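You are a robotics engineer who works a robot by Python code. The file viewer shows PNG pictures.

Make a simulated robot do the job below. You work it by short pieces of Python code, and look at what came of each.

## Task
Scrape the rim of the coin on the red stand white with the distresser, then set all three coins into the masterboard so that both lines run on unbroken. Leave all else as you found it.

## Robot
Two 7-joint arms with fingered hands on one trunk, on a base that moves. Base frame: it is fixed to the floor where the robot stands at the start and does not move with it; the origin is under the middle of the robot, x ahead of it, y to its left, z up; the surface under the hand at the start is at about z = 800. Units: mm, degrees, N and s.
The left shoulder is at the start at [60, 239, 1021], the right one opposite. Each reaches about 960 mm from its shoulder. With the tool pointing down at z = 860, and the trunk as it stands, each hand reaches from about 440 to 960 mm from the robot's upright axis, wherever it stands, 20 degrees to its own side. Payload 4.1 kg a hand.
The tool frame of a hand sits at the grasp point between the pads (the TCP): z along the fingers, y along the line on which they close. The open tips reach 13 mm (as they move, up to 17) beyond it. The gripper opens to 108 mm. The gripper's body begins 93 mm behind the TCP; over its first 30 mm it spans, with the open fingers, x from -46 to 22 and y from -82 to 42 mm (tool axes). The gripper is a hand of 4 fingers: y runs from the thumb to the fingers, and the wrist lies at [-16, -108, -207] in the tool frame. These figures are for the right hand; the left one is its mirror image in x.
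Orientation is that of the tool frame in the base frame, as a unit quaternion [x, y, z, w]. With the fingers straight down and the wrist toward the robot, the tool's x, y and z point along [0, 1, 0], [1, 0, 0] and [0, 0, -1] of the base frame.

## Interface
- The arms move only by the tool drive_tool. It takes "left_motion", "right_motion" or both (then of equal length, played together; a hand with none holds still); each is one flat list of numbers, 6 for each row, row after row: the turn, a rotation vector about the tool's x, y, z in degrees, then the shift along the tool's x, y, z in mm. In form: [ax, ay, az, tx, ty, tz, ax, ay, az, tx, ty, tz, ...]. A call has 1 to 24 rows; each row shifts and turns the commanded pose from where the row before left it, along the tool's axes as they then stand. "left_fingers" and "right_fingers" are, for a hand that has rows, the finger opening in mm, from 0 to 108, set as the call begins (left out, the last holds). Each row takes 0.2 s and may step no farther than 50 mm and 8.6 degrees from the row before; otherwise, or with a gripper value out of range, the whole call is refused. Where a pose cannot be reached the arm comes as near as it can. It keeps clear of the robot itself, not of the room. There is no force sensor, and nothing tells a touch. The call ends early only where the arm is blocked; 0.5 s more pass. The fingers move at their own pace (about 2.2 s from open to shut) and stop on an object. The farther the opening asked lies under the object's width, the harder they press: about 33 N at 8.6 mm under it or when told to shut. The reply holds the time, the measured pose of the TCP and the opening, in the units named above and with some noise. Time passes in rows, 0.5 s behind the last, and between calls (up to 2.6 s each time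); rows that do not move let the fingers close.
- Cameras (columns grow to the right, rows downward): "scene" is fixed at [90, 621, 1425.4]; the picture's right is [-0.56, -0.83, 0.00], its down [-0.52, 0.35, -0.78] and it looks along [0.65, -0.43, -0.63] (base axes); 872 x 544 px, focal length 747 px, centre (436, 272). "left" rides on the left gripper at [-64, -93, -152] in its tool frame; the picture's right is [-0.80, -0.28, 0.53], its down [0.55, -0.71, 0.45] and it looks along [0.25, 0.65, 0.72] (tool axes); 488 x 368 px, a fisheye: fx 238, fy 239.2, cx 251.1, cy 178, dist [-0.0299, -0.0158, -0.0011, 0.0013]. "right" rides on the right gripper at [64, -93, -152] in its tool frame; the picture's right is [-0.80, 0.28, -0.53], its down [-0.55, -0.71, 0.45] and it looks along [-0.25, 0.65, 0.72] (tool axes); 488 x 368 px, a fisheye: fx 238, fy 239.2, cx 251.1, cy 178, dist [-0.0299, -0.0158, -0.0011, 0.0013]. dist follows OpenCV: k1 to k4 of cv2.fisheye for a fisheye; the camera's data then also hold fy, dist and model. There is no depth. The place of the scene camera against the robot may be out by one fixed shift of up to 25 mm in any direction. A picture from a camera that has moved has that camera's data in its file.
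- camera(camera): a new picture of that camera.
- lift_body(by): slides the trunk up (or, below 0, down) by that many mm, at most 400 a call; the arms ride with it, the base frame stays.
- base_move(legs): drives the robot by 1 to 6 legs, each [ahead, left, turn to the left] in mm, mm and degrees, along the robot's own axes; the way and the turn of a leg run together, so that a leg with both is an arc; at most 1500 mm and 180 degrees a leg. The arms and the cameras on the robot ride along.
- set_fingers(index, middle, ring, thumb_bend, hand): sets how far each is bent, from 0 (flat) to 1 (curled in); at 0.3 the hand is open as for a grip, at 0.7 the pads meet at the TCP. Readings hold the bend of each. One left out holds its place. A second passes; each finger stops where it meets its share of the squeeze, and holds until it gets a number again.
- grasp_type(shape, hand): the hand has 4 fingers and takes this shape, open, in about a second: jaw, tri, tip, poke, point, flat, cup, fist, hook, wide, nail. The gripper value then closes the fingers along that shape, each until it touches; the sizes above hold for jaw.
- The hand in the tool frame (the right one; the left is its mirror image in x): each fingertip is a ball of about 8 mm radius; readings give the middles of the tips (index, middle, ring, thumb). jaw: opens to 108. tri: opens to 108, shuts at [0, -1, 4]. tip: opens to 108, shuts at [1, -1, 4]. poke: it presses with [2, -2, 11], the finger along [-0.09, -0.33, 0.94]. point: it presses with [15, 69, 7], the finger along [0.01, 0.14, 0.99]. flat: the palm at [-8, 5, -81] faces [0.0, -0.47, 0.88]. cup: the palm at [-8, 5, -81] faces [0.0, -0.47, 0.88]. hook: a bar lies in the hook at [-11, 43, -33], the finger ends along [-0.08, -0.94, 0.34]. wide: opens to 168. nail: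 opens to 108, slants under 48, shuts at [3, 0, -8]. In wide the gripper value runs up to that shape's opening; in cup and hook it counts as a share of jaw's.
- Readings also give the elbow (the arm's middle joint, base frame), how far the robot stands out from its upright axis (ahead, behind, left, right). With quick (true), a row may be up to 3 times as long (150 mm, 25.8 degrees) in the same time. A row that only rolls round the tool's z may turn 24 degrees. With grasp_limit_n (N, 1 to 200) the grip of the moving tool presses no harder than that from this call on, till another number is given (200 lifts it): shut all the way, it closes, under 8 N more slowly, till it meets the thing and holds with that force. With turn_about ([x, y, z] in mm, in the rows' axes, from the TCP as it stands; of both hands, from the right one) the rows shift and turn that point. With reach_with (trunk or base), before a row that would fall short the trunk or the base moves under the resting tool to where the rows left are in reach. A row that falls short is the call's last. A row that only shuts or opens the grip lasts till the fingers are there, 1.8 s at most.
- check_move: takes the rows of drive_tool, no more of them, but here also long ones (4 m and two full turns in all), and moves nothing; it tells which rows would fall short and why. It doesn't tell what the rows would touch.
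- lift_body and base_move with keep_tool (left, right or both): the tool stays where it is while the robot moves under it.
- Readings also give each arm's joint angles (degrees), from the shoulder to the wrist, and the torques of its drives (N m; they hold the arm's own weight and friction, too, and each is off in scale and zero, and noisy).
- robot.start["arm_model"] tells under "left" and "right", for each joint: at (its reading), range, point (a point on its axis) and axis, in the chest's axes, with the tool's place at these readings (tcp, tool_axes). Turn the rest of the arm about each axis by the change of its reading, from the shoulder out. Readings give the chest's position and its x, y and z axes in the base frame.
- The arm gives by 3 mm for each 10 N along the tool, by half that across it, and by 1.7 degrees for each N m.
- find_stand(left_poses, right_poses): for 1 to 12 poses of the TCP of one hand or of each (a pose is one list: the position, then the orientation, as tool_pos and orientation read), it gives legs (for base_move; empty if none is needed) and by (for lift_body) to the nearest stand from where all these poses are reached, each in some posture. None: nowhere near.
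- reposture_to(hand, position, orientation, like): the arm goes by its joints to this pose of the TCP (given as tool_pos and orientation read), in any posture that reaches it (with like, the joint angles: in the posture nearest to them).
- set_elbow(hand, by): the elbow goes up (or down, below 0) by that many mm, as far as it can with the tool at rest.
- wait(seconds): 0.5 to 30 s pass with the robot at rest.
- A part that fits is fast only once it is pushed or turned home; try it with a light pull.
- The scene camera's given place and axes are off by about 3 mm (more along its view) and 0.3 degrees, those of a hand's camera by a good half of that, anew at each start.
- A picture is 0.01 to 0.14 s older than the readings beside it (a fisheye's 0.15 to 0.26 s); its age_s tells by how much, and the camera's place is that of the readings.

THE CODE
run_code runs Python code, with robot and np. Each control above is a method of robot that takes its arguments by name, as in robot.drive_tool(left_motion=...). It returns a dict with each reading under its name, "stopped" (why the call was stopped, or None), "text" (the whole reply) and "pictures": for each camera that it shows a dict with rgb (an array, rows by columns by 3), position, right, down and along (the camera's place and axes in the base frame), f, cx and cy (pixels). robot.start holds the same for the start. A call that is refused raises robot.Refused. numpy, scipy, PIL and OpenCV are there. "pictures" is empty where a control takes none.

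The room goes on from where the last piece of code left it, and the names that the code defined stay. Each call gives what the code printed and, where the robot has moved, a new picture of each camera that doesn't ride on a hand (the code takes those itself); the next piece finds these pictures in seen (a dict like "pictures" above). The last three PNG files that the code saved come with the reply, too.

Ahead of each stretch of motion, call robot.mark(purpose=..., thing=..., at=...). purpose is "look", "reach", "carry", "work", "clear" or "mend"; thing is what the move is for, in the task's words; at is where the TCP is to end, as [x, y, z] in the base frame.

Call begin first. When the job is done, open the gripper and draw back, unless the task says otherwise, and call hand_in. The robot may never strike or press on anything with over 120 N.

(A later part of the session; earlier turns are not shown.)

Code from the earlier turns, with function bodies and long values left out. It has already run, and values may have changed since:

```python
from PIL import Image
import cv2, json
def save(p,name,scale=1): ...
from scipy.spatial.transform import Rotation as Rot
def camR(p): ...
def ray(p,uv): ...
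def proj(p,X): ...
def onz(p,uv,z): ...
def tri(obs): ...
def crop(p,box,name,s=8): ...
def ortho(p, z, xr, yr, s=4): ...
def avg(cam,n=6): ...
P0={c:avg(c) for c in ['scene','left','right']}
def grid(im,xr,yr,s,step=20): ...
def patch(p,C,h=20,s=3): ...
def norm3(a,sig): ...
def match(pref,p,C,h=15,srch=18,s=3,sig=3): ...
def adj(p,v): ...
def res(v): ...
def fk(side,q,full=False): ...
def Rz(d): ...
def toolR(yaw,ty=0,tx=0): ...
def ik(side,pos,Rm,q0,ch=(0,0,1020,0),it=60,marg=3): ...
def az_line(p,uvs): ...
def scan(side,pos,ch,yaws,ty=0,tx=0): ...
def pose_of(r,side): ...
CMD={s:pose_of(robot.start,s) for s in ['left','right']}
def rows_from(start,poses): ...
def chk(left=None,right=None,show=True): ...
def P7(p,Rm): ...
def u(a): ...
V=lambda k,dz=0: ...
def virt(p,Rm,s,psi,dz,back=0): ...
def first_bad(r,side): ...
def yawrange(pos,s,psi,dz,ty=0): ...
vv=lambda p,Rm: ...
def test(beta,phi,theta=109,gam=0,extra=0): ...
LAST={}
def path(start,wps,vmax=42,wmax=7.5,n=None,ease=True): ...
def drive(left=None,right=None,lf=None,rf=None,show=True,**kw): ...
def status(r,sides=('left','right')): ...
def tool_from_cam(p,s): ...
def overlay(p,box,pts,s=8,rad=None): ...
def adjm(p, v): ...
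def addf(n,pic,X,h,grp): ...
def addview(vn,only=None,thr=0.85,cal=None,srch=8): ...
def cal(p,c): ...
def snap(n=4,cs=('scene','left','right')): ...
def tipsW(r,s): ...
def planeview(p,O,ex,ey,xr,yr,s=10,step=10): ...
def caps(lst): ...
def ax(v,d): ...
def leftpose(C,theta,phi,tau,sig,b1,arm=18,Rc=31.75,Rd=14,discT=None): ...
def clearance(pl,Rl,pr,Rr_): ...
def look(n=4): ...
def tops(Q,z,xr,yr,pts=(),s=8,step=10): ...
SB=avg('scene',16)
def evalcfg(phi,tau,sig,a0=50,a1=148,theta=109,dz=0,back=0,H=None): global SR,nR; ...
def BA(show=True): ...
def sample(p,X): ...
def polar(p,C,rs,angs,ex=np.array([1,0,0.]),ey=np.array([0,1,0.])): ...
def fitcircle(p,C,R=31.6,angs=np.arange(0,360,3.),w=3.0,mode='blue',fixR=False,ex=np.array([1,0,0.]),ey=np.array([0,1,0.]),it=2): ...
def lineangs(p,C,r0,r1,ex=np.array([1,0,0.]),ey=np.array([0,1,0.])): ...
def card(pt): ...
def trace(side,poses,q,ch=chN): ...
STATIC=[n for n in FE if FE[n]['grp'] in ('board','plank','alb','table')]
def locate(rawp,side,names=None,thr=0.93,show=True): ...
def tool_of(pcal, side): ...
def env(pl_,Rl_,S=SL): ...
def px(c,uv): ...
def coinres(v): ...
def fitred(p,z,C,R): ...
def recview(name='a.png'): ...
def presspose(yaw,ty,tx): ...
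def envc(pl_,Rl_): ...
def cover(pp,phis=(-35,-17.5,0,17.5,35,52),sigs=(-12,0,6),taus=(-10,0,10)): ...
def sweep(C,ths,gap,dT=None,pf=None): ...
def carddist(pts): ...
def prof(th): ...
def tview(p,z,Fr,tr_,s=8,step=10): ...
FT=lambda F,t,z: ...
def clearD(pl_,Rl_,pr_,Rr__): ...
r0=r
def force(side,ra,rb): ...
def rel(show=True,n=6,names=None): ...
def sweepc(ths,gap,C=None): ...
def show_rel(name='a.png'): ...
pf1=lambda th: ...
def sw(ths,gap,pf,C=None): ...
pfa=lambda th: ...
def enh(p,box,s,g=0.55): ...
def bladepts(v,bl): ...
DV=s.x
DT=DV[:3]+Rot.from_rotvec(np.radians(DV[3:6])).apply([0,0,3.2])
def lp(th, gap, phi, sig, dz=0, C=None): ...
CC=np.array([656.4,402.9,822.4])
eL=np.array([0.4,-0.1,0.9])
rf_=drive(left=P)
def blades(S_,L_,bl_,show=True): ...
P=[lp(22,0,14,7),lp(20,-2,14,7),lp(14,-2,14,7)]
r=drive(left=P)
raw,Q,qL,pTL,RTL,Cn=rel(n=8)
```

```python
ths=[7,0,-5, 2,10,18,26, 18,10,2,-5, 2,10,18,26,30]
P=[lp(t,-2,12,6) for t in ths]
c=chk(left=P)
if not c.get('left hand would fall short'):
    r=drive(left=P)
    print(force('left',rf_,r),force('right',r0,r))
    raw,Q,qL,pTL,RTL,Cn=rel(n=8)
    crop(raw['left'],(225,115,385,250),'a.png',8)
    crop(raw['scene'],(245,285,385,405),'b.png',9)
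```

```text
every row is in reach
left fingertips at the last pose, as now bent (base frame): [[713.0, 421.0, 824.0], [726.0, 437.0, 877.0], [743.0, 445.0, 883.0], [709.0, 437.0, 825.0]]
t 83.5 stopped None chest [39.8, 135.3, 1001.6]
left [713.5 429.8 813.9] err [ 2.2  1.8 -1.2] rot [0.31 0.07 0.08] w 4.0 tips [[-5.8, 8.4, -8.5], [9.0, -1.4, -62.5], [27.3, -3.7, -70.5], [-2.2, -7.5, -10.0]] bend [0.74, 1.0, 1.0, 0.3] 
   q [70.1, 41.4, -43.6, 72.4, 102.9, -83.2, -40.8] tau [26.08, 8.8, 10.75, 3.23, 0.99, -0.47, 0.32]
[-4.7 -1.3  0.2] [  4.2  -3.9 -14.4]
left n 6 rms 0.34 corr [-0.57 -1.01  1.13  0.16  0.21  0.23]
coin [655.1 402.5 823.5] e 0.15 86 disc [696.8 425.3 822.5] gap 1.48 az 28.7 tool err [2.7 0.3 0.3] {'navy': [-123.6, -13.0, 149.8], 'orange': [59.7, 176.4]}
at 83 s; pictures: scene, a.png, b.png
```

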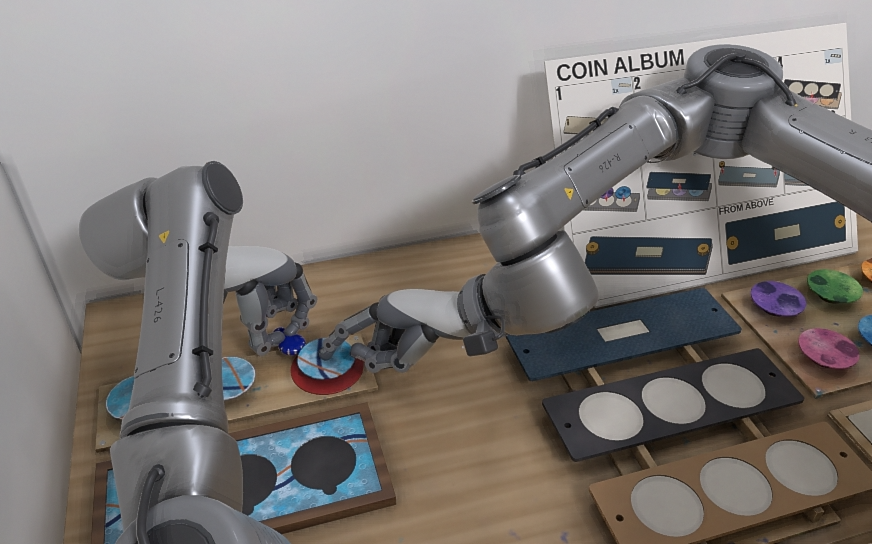

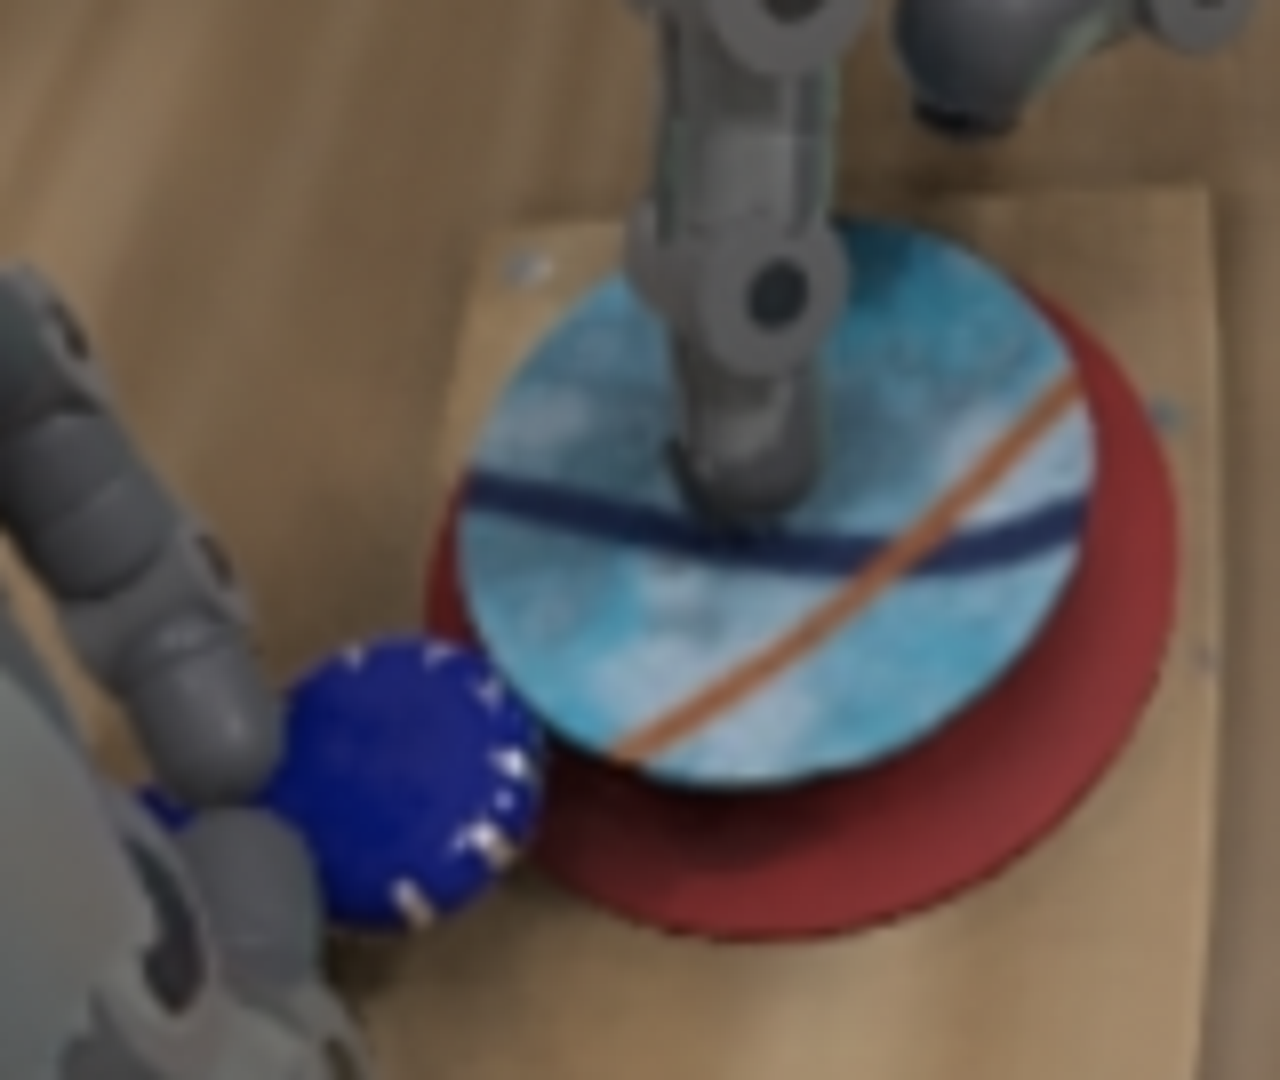

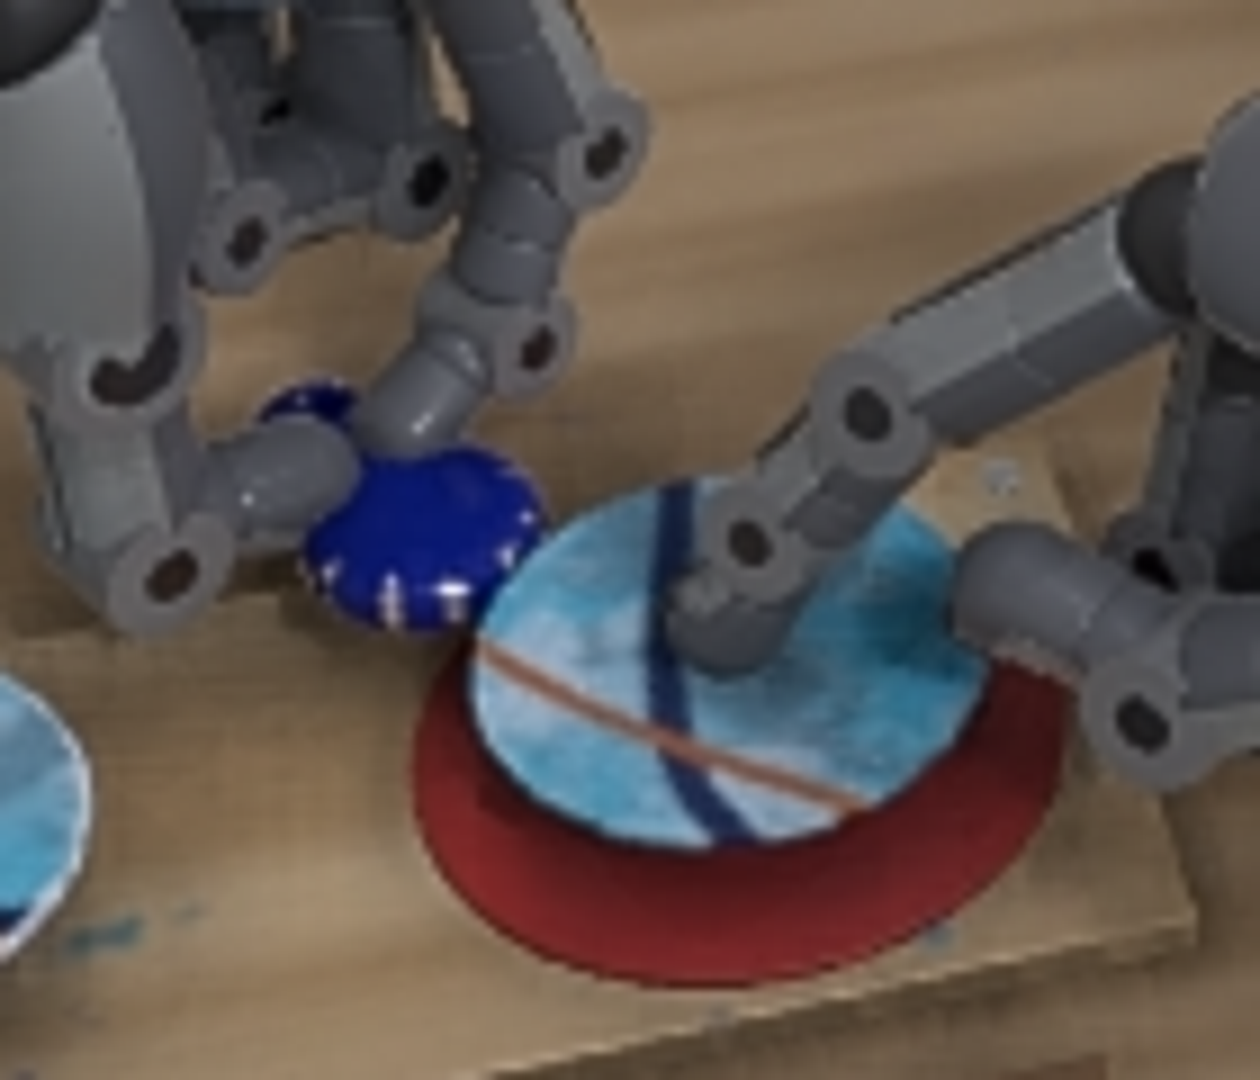

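```python
pl=avg('left',30); q=locate(pl,'left',names=STATIC+['coinM','coinL'],thr=0.9)
C,R,e,k=fitcircle(q,(*CC[:2],823.5),R=31.85,fixR=True); print(C,e)
angs=np.arange(-70,110,0.25); rs=np.arange(26,37,0.05)
B=polar(q,C,rs,angs)
im=np.transpose(B,(1,0,2)); im=(np.clip(im/255,0,1)**0.7*255).astype(np.uint8)
im=cv2.resize(im,None,fx=2,fy=2,interpolation=cv2.INTER_CUBIC)
for a in range(-60,110,10): cv2.putText(im,str(a),(int((a+70)*8)-8,15),0,0.5,(255,255,0),1)
Image.fromarray(im).save('a.png')
Image.fromarray(enh(pl,(270,160,330,225),16,0.7)).save('b.png')
rr=np.arange(28.5,34,0.5)
for a in range(-40,70,8):
    s=polar(q,C,rr,np.arange(a-2,a+2.1,1.)).mean(0); print(a,s[:,0].round().astype(int),s[:,1].round().astype(int))
```

```text
left n 6 rms 0.34 corr [-0.58 -1.01  1.13  0.16  0.21  0.23]
[655.06083105 402.45029585 823.5       ] 0.14904678957305606
-40 [ 82  80  80  84  91 103 115 126 133 137 139] [112 109 108 108 110 114 119 122 122 121 119]
-32 [105 106 107 110 113 119 125 130 134 137 138] [125 126 126 125 124 124 123 121 120 118 117]
-24 [101 104 107 109 112 116 122 127 130 133 133] [121 124 124 123 122 120 119 118 116 115 113]
-16 [ 41  40  41  44  50  60  73  88 104 116 119] [53 51 48 47 47 49 55 65 78 90 94]
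-8 [ 56  59  63  68  74  79  82  79  79  89 100] [78 81 84 86 86 81 71 56 47 53 65]
0 [70 70 71 75 79 83 85 81 76 76 80] [103 103 103 102 100  93  79  59  40  31  33]
8 [75 75 77 81 87 87 81 75 71 72 77] [112 112 114 116 116 105  83  59  39  29  26]
16 [82 84 88 93 98 97 84 65 55 55 61] [127 131 135 137 137 126  96  60  34  26  29]
24 [ 91  92  95  98 101  95  80  61  49  43  42] [139 140 143 146 144 131 108  81  61  50  48]
32 [86 86 87 89 89 82 63 39 27 31 40] [147 148 149 149 145 131 102  68  48  46  52]
40 [89 84 81 79 79 74 58 34 22 27 34] [153 152 150 148 143 130 103  66  43  41  45]
48 [101  93  88  86  84  75  58  37  21  18  22] [156 152 150 148 142 125  95  58  27  11   8]
56 [143 140 139 137 135 122  91  56  34  29  33] [125 117 111 107 105  94  65  33  13   7  10]
64 [142 138 132 126 117 100  77  53  33  23  24] [133 140 144 146 143 129 101  69  38  16   8]
at 83 s; pictures: a.png, b.png
```

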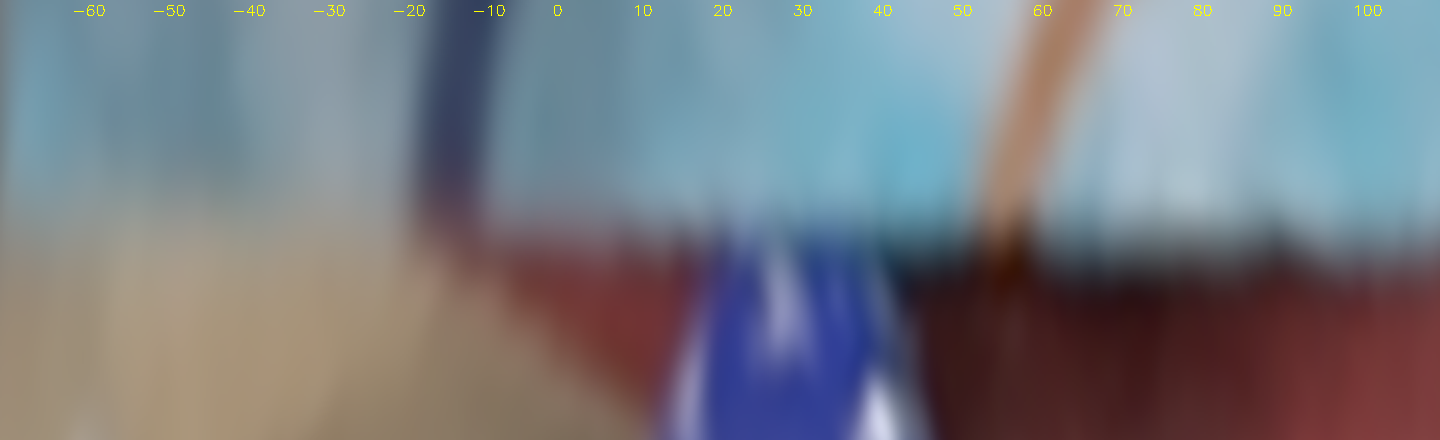

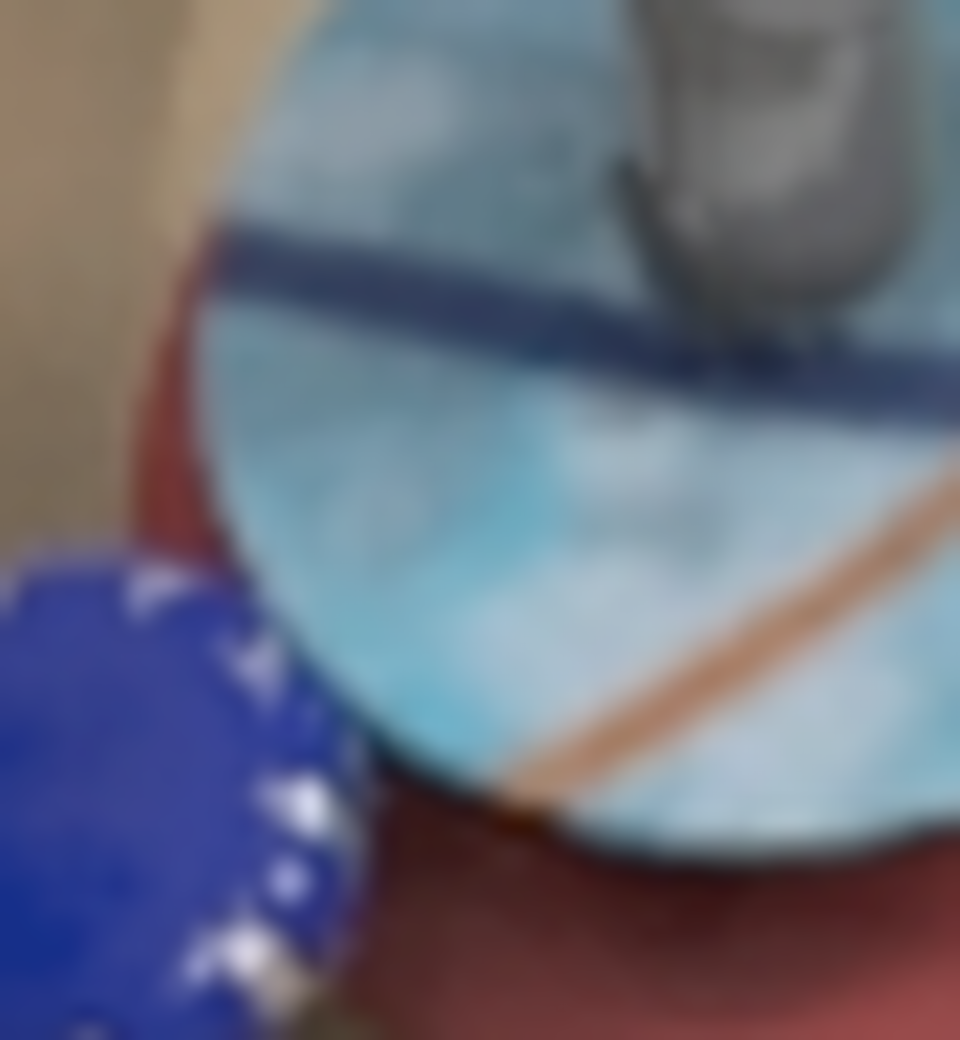

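```python
CC=np.array([655.1,402.5,822.4])
def lpR(th,gap,Rm,dz=0,C=None):
    C=CC if C is None else C; n=u(th)
    Rd=Rot.from_rotvec(np.radians(DV[3:6])).as_matrix(); zc=Rm@Rd[:,2]
    d=-n-(-n@zc)*zc; d/=np.linalg.norm(d)
    return C+(31.8+gap)*n+[0,0,dz]-14.2*d-Rm@DT-eL,Rm
Rm=lp(11,0,0,6)[1]
ths=[26,10,-8,10,30,10,-8,10,30,10,-8,10,30,10,-8,-14]
P=[lpR(t,-2.0,Rm) for t in ths]
rows=np.array(rows_from(CMD['left'],P)).reshape(-1,6); print(np.linalg.norm(rows[:,:3],axis=1).round(1),np.linalg.norm(rows[:,3:],axis=1).round(1))
print([(clearD(*p,*CMD['right']),round(envc(*p),1)) for p in P[:5]+P[-1:]])
c=chk(left=P)
if not c.get('left hand would fall short'):
    r=drive(left=P)
    print(force('left',rf_,r),force('right',r0,r))
    raw,Q,qL,pTL,RTL,Cn=rel(n=8)
    crop(raw['left'],(225,115,385,250),'a.png',8)
    crop(raw['scene'],(245,285,385,405),'b.png',9)
```

```text
[7.2 0.  0.  0.  0.  0.  0.  0.  0.  0.  0.  0.  0.  0.  0.  0. ] [ 5.1 12.2 13.8 13.8 15.3 15.3 13.8 13.8 15.3 15.3 13.8 13.8 15.3 15.3
 13.8  4.6]
[((18, 'disc', 'index'), np.float64(3.2)), ((19, 'disc', 'index'), np.float64(3.1)), ((20, 'disc', 'index'), np.float64(3.0)), ((19, 'disc', 'index'), np.float64(3.1)), ((18, 'disc', 'index'), np.float64(3.2)), ((20, 'disc', 'index'), np.float64(2.9))]
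every row is in reach
left fingertips at the last pose, as now bent (base frame): [[713.0, 385.0, 823.0], [731.0, 399.0, 877.0], [749.0, 404.0, 883.0], [714.0, 401.0, 825.0]]
t 87.2 stopped None chest [39.6, 134.6, 1003.0]
left [716.5 392.6 815.8] err [ 1.7 -0.4  1.1] rot [ 0.   -0.01  0.03] w 3.1 tips [[-3.3, 9.5, -7.9], [9.0, -1.4, -62.5], [27.3, -3.7, -70.5], [-2.1, -6.8, -10.1]] bend [0.73, 1.0, 1.0, 0.3] 
   q [72.4, 36.5, -44.1, 68.9, 102.8, -86.6, -45.1] tau [26.95, 9.21, 10.41, 2.77, 0.24, 0.08, 0.24]
[-1.1 -0.1 -0.2] [  5.5   0.5 -15.3]
left n 4 rms 0.21 corr [ 0.41 -0.71 -0.38  0.03  0.13  0.22]
coin [653.3 400.5 823.5] e 0.15 100 disc [698.9 392.2 823.3] gap 0.24 az -10.3 tool err [1.5 0.3 1.4] {'navy': [-124.8, -24.0, 138.6], 'orange': [48.9, 165.1]}
at 87 s; pictures: scene, a.png, b.png
```

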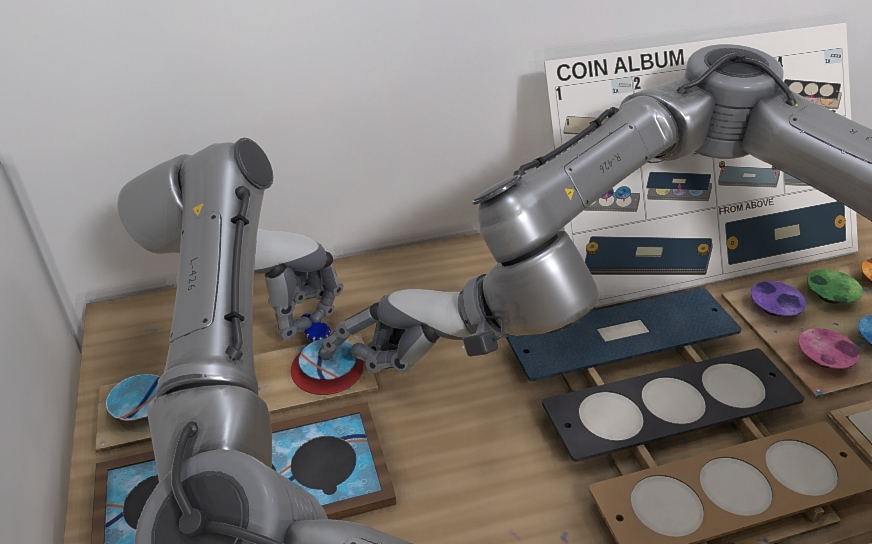

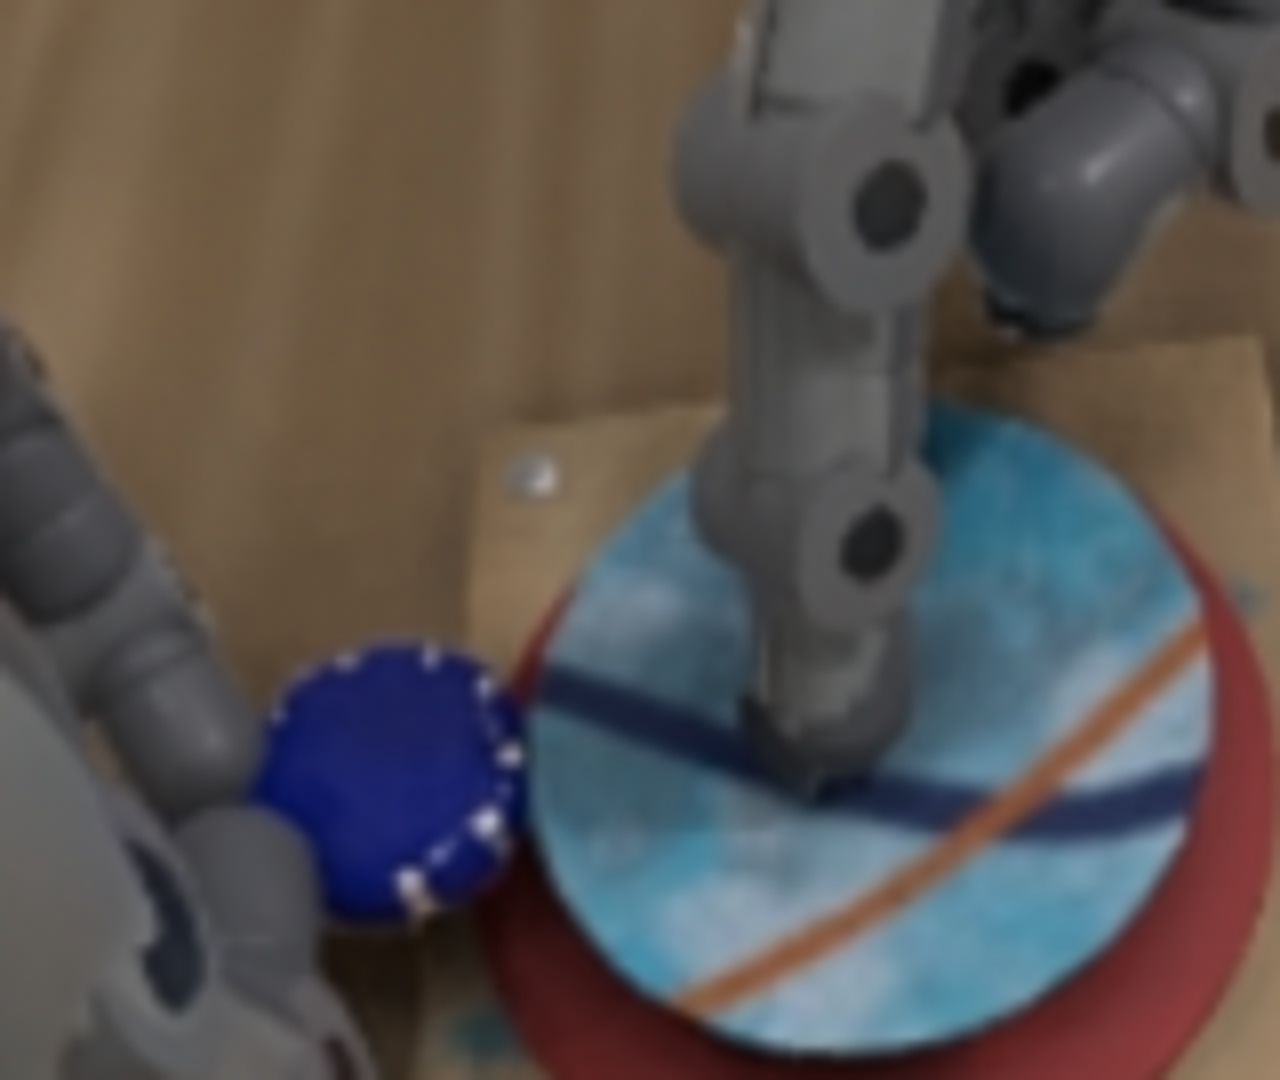

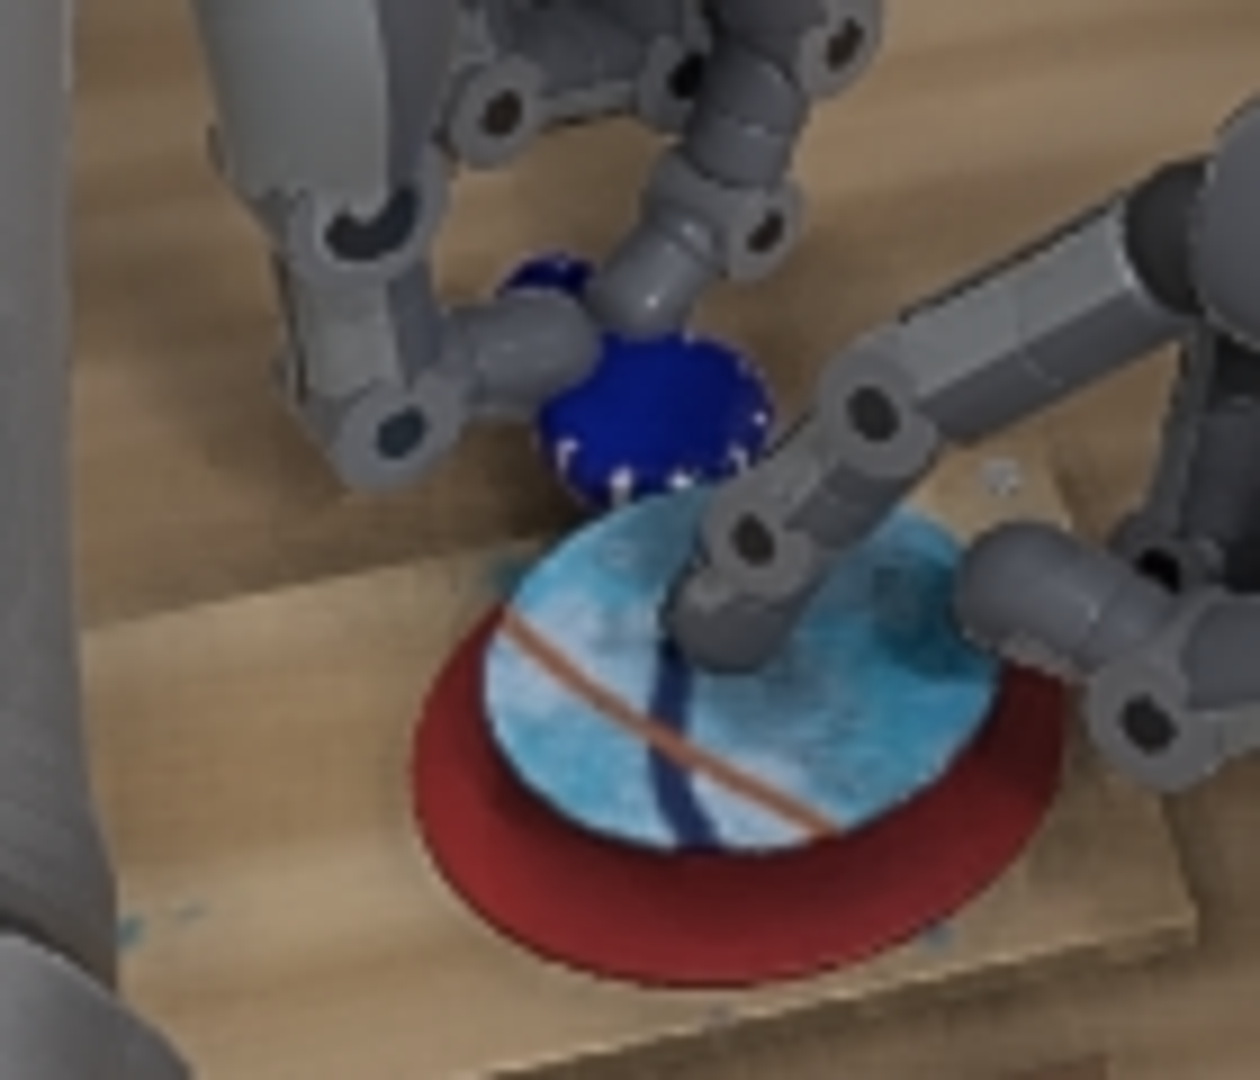

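```python
save(P0['scene'],'a.png',1.7); save(P0['right'],'b.png',2.5); save(SB,'c.png',1.7)
```

```text
at 87 s; pictures: a.png, b.png, c.png
```

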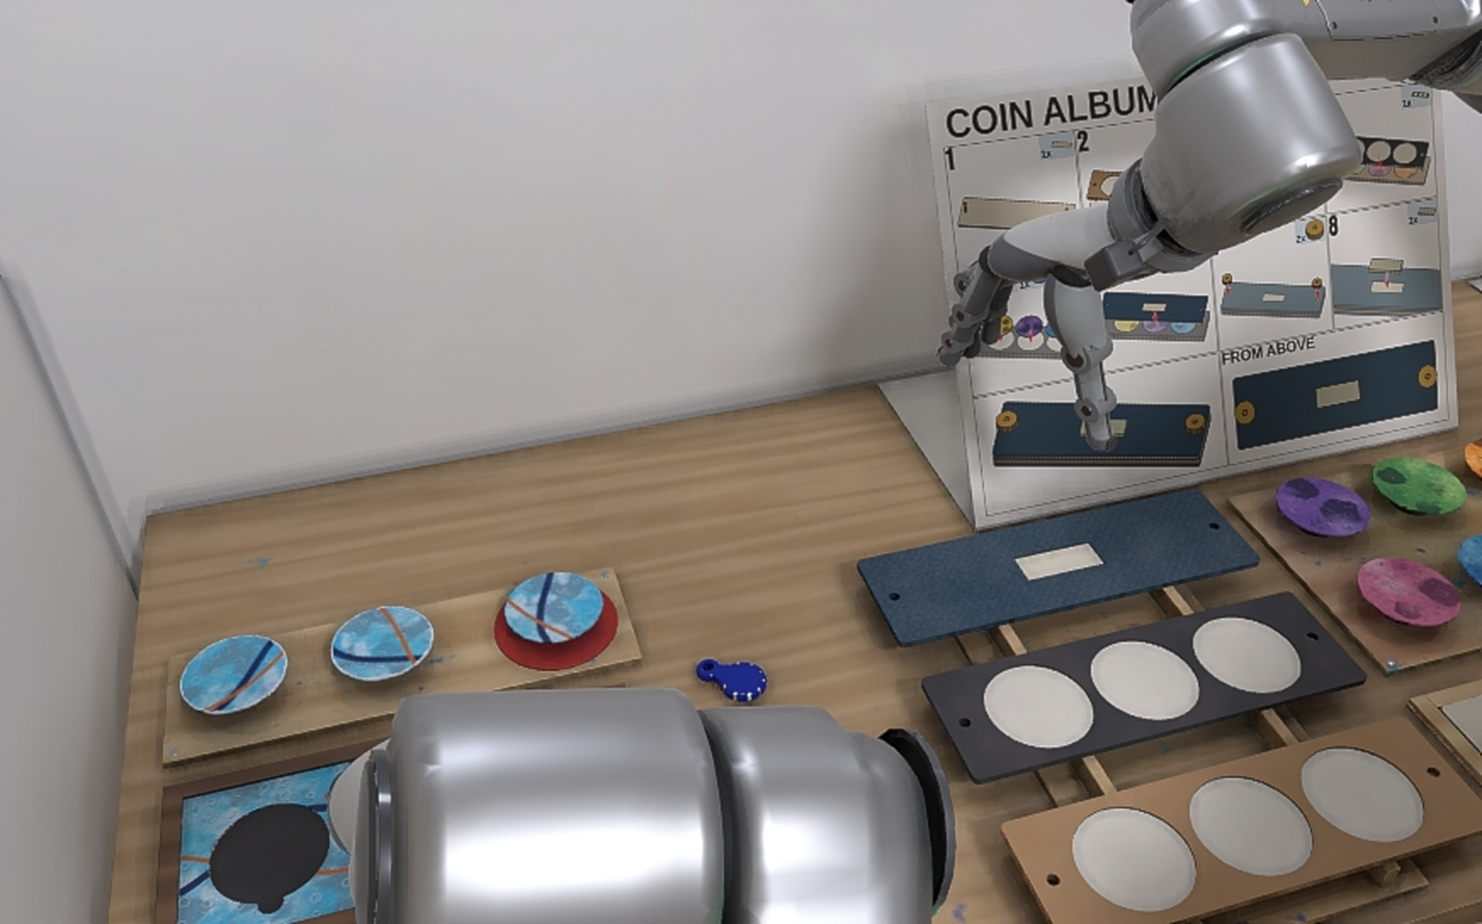

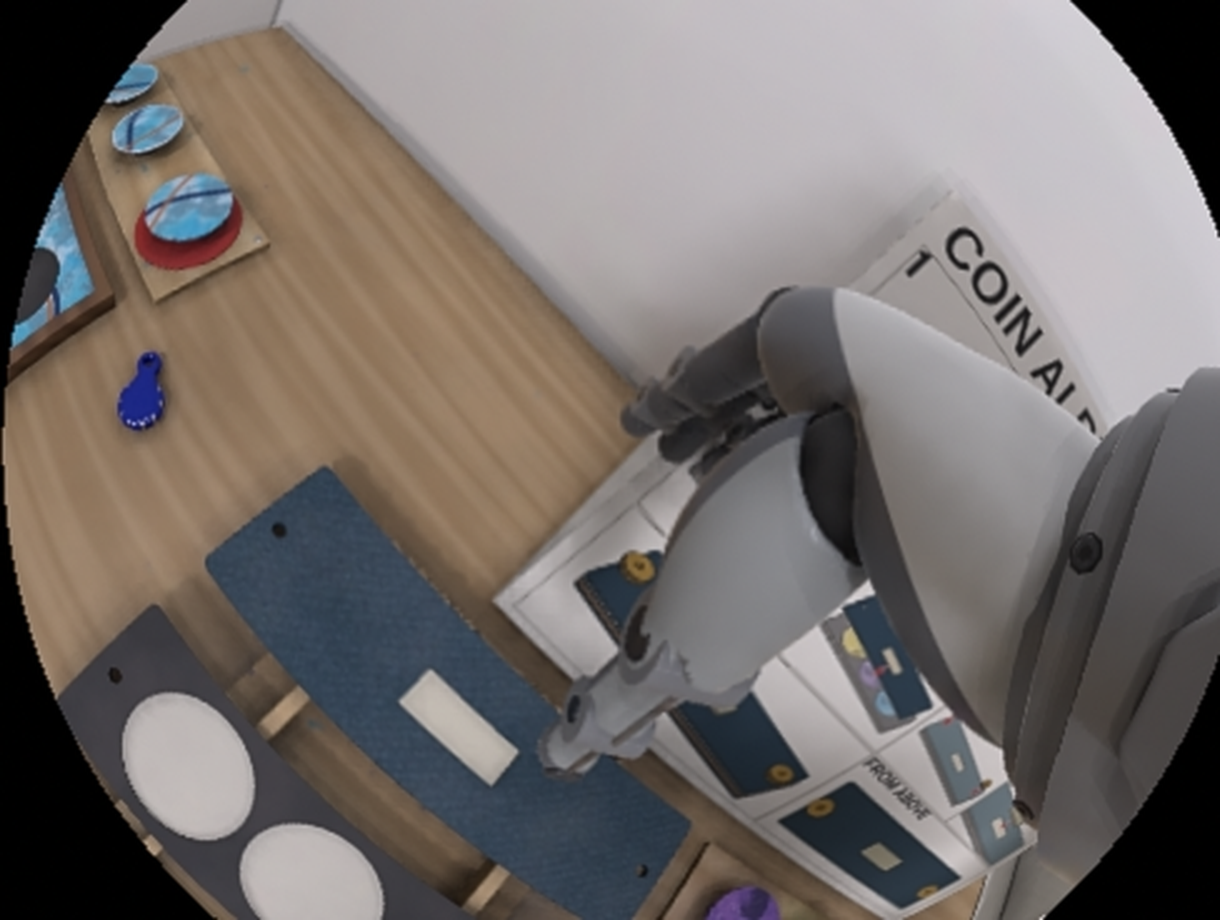

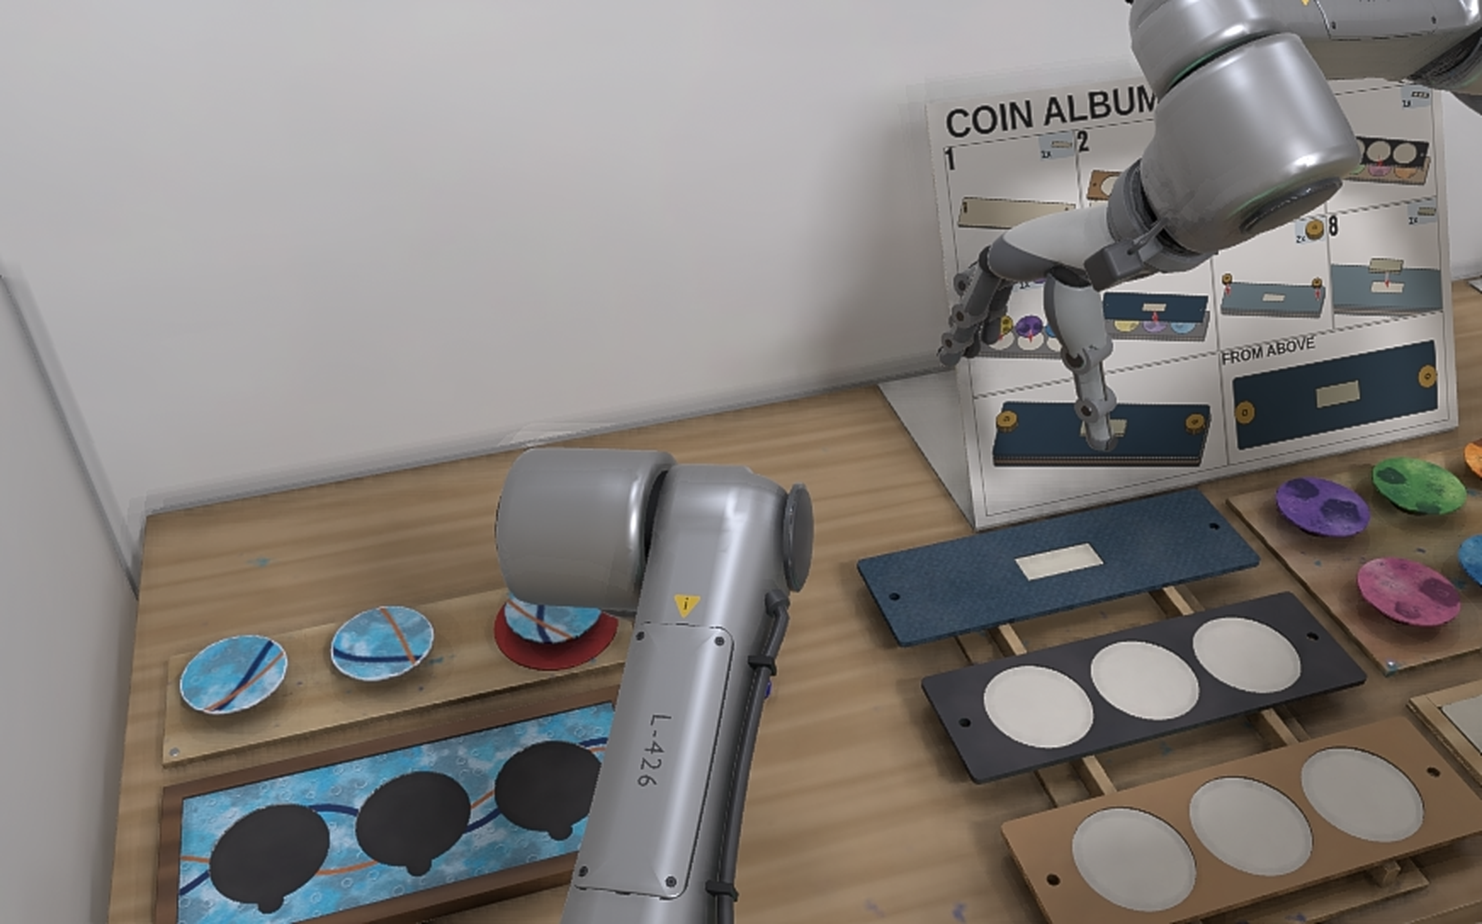

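```python
CC=np.array([653.3,400.5,822.4])
pR,RR=CMD['right']
Rr_=[(pR+[0,0,-d],RR) for d in (3,6,8)]
r=drive(right=Rr_)
print(force('left',rf_,r),force('right',r0,r))
raw,Q,qL,pTL,RTL,Cn=rel(n=6)
```

```text
t 88.3 stopped None chest [37.2, 135.1, 1004.1]
right [595.9 370.7 806.6] err [-1.9 -0.8 14. ] rot [ 2.05 -2.85  0.01] w 0.1 tips [[15.8, 69.6, -0.8], [-10.8, -7.3, -60.4], [-27.5, -10.7, -66.8], [10.8, 34.3, -28.4]] bend [0.26, 0.99, 1.0, 0.99] 
   q [87.2, 34.0, -75.9, 107.6, -140.8, 67.8, -76.1] tau [14.81, 3.42, -2.41, -1.73, 1.99, 1.62, -0.26]
[-1.  -0.1  0.5] [  7.5   2.7 -23. ]
left n 4 rms 0.27 corr [-1.31  0.05  0.21  0.04 -0.12  0.05]
coin [653.8 401.  823.5] e 0.11 90 disc [698.7 391.1 823.7] gap -0.18 az -12.5 tool err [ 1.3 -0.8  1.9] {'navy': [-127.3, -23.8, 139.3], 'orange': [49.1, 165.6]}
at 88 s; pictures: scene
```

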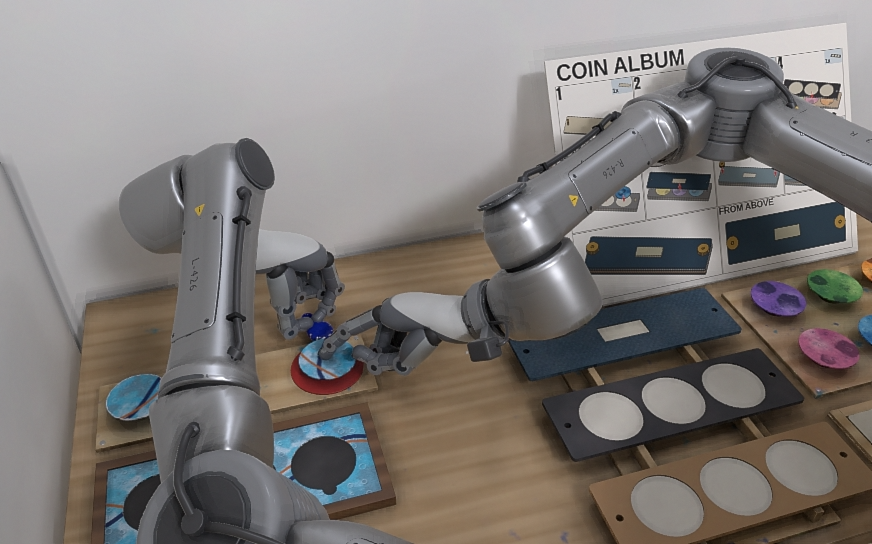

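```python
CC=np.array([653.8,401.0,822.4])
P=[lpR(-13,-2.0,Rm),lpR(-11,-3.2,Rm)]+[lpR(t,-3.2,Rm) for t in (-4,4,12,20)]+[lp(27,-3.2,13,6),lp(34,-3.2,13,6)]
print([(clearD(*p,*CMD['right']),round(envc(*p),1)) for p in P[-2:]])
r=drive(left=P)
print(force('left',rf_,r),force('right',r0,r))
raw,Q,qL,pTL,RTL,Cn=rel(n=8)
crop(raw['left'],(225,115,385,250),'a.png',8)
crop(raw['scene'],(245,285,385,405),'b.png',9)
```

```text
[((17, 'disc', 'index'), np.float64(3.5)), ((18, 'disc', 'index'), np.float64(3.5))]
t 90.4 stopped None chest [38.8, 136.4, 999.9]
left [709.2 429.7 816.2] err [3.3 0.8 1.1] rot [ 0.27 -0.17  0.35] w 1.5 tips [[-3.4, 10.1, -7.1], [9.0, -1.4, -62.5], [27.3, -3.7, -70.5], [-2.2, -5.1, -10.0]] bend [0.73, 1.0, 1.0, 0.28] 
   q [69.1, 43.3, -43.8, 76.2, 102.2, -80.5, -36.5] tau [24.12, 7.57, 9.82, 4.86, 2.39, -1.49, 0.46]
[-11.5  -3.9  -0.8] [  6.6  -3.2 -26.1]
left n 5 rms 0.13 corr [ 0.19  0.31 -0.48  0.19  0.35  0.13]
coin [651.3 402.8 823.5] e 0.13 85 disc [692.  425.8 823. ] gap 0.6 az 29.5 tool err [3.1 0.8 0.9] {'navy': [-119.6, -20.1, 143.0], 'orange': [52.7, 169.3]}
at 90 s; pictures: scene, a.png, b.png
```

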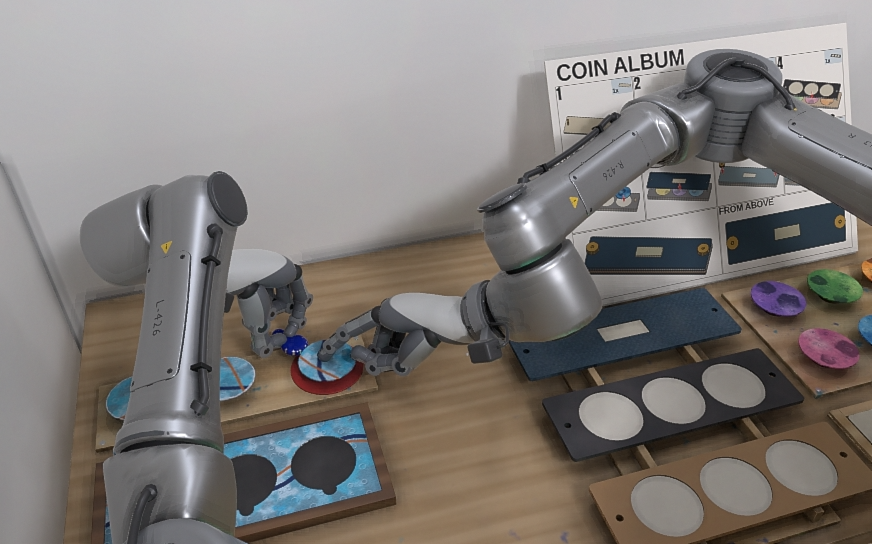

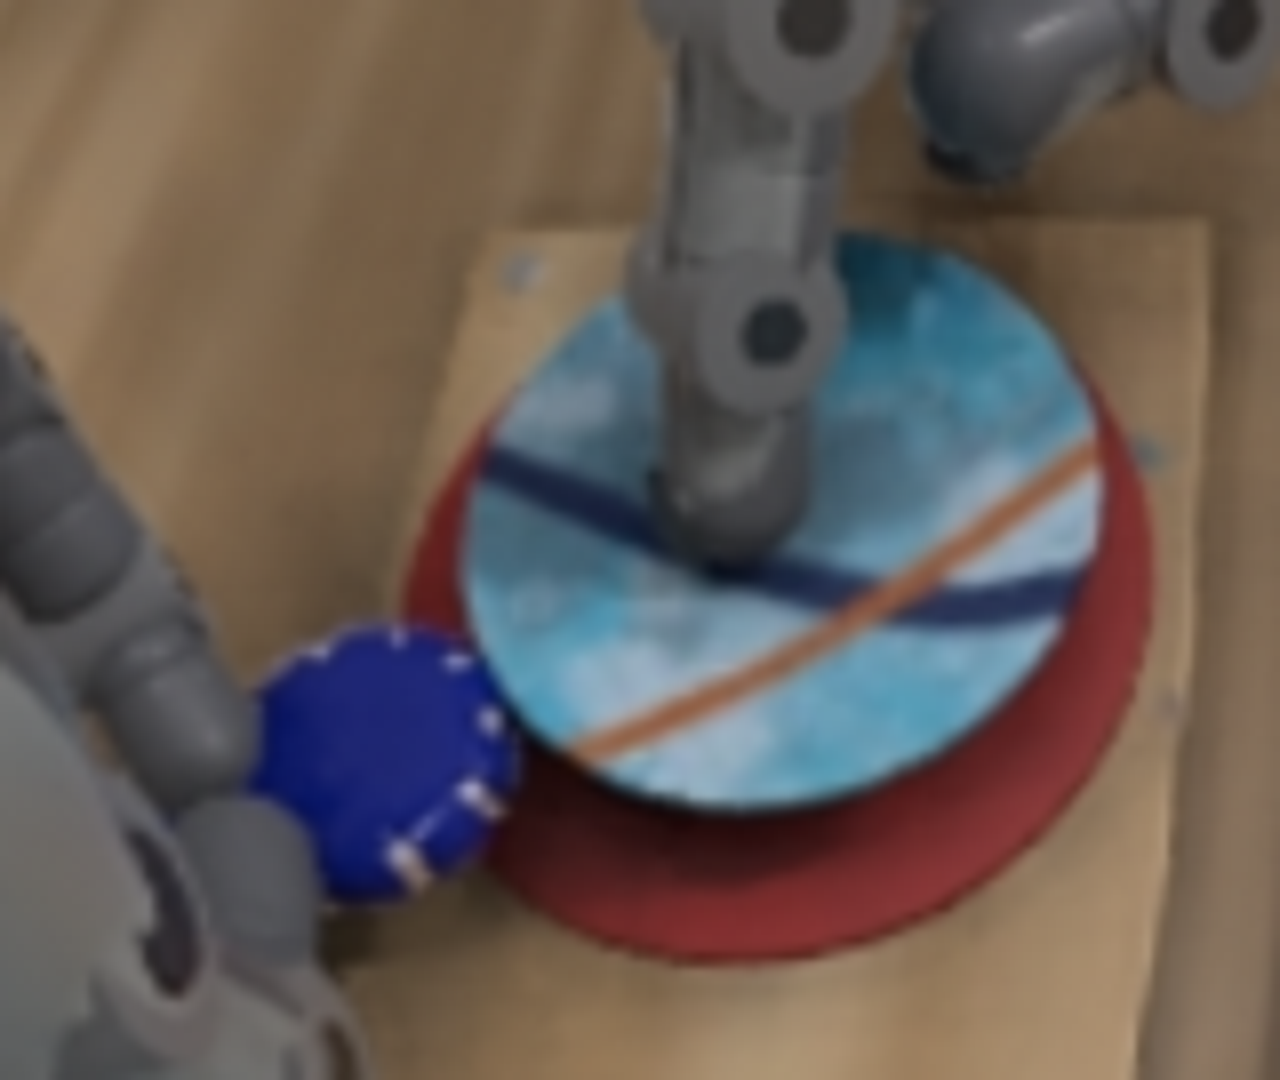

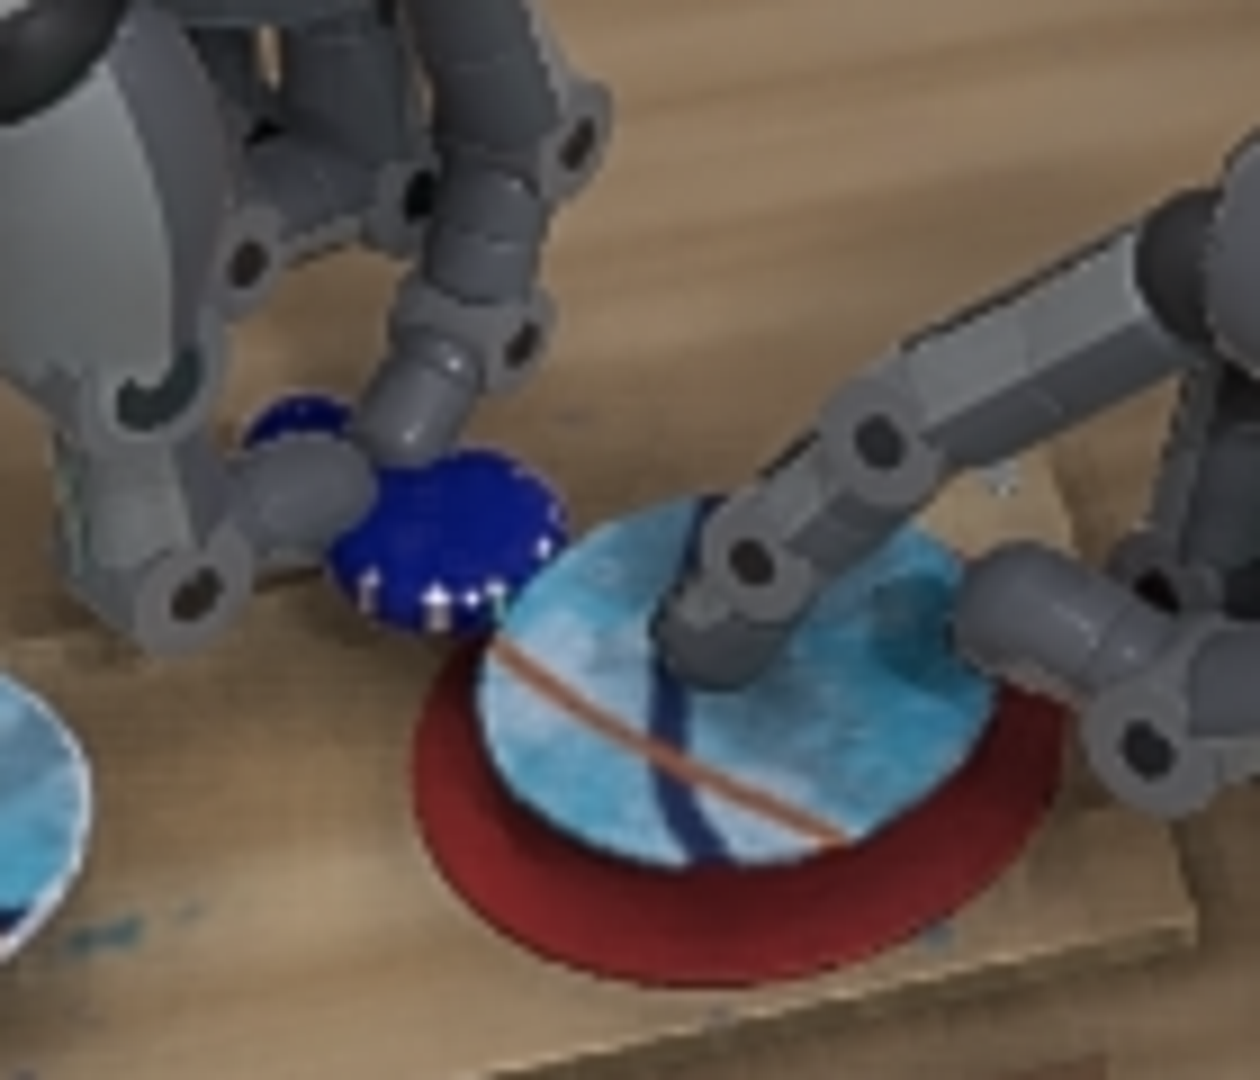

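```python
Xs=blades([(370,578),(438,598),(495,590),(544,543)],[(402,856),(471,793),(489,718),(456,660)],None)
def mark_pts(p,pts,box,s,rad=None):
    im=enh(p,box,s,0.8).copy()
    for X in pts:
        uv=(proj(p,np.array([X]))[0]-box[:2]+0.5)*s
        d=np.linalg.norm(X-p['position']); cv2.circle(im,tuple(uv.astype(int)),3,(255,255,0),-1)
        if rad: cv2.circle(im,tuple(uv.astype(int)),int(rad/d*p['f']*s),(255,255,0),1)
    return im
tp=np.array(LAST['r']['left_fingertips'])[[0,3]]; W_=[pTL+RTL@t for t in tp]; print(np.round(W_,1))
Image.fromarray(mark_pts(qL,W_,np.array((225,175,305,245)),14,7)).save('a.png')
Image.fromarray(mark_pts(Q['scene'],W_,np.array((250,310,320,365)),16,7)).save('b.png')
qR=locate(raw['right'],'right',names=STATIC+['coinM','coinL'],thr=0.85)
uv=proj(qR,np.array([W_[0]]))[0]; print(uv)
Image.fromarray(mark_pts(qR,W_,np.array((int(uv[0])-40,int(uv[1])-30,int(uv[0])+30,int(uv[1])+30)),16,7)).save('c.png')
```

```text
[688.4 434.8 826.4] [array([ 0.2, -0.2]), array([0. , 0.5])] [-18.4 -11.9  -8.9] dist to coin axis 49.0
[682.4 428.7 824.6] [array([ 0.2, -0.2]), array([0. , 0.4])] [-26.   -8.5  -6.2] dist to coin axis 40.4
[680.3 421.8 824.4] [array([ 0.4, -0.5]), array([0.3, 0.9])] [-30.4  -2.7  -5.4] dist to coin axis 34.6
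[683.9 413.8 824.2] [array([-0. ,  0.2]), array([-0.2, -0.1])] [-29.8   6.   -5.1] dist to coin axis 34.4
[[710.1 419.5 823.6]
 [706.  434.3 826. ]]
right n 13 rms 0.24 corr [ 1.47  0.92 -1.03 -0.06  0.    0.09]
[264.72974762 135.91911078]
at 90 s; pictures: a.png, b.png, c.png
```

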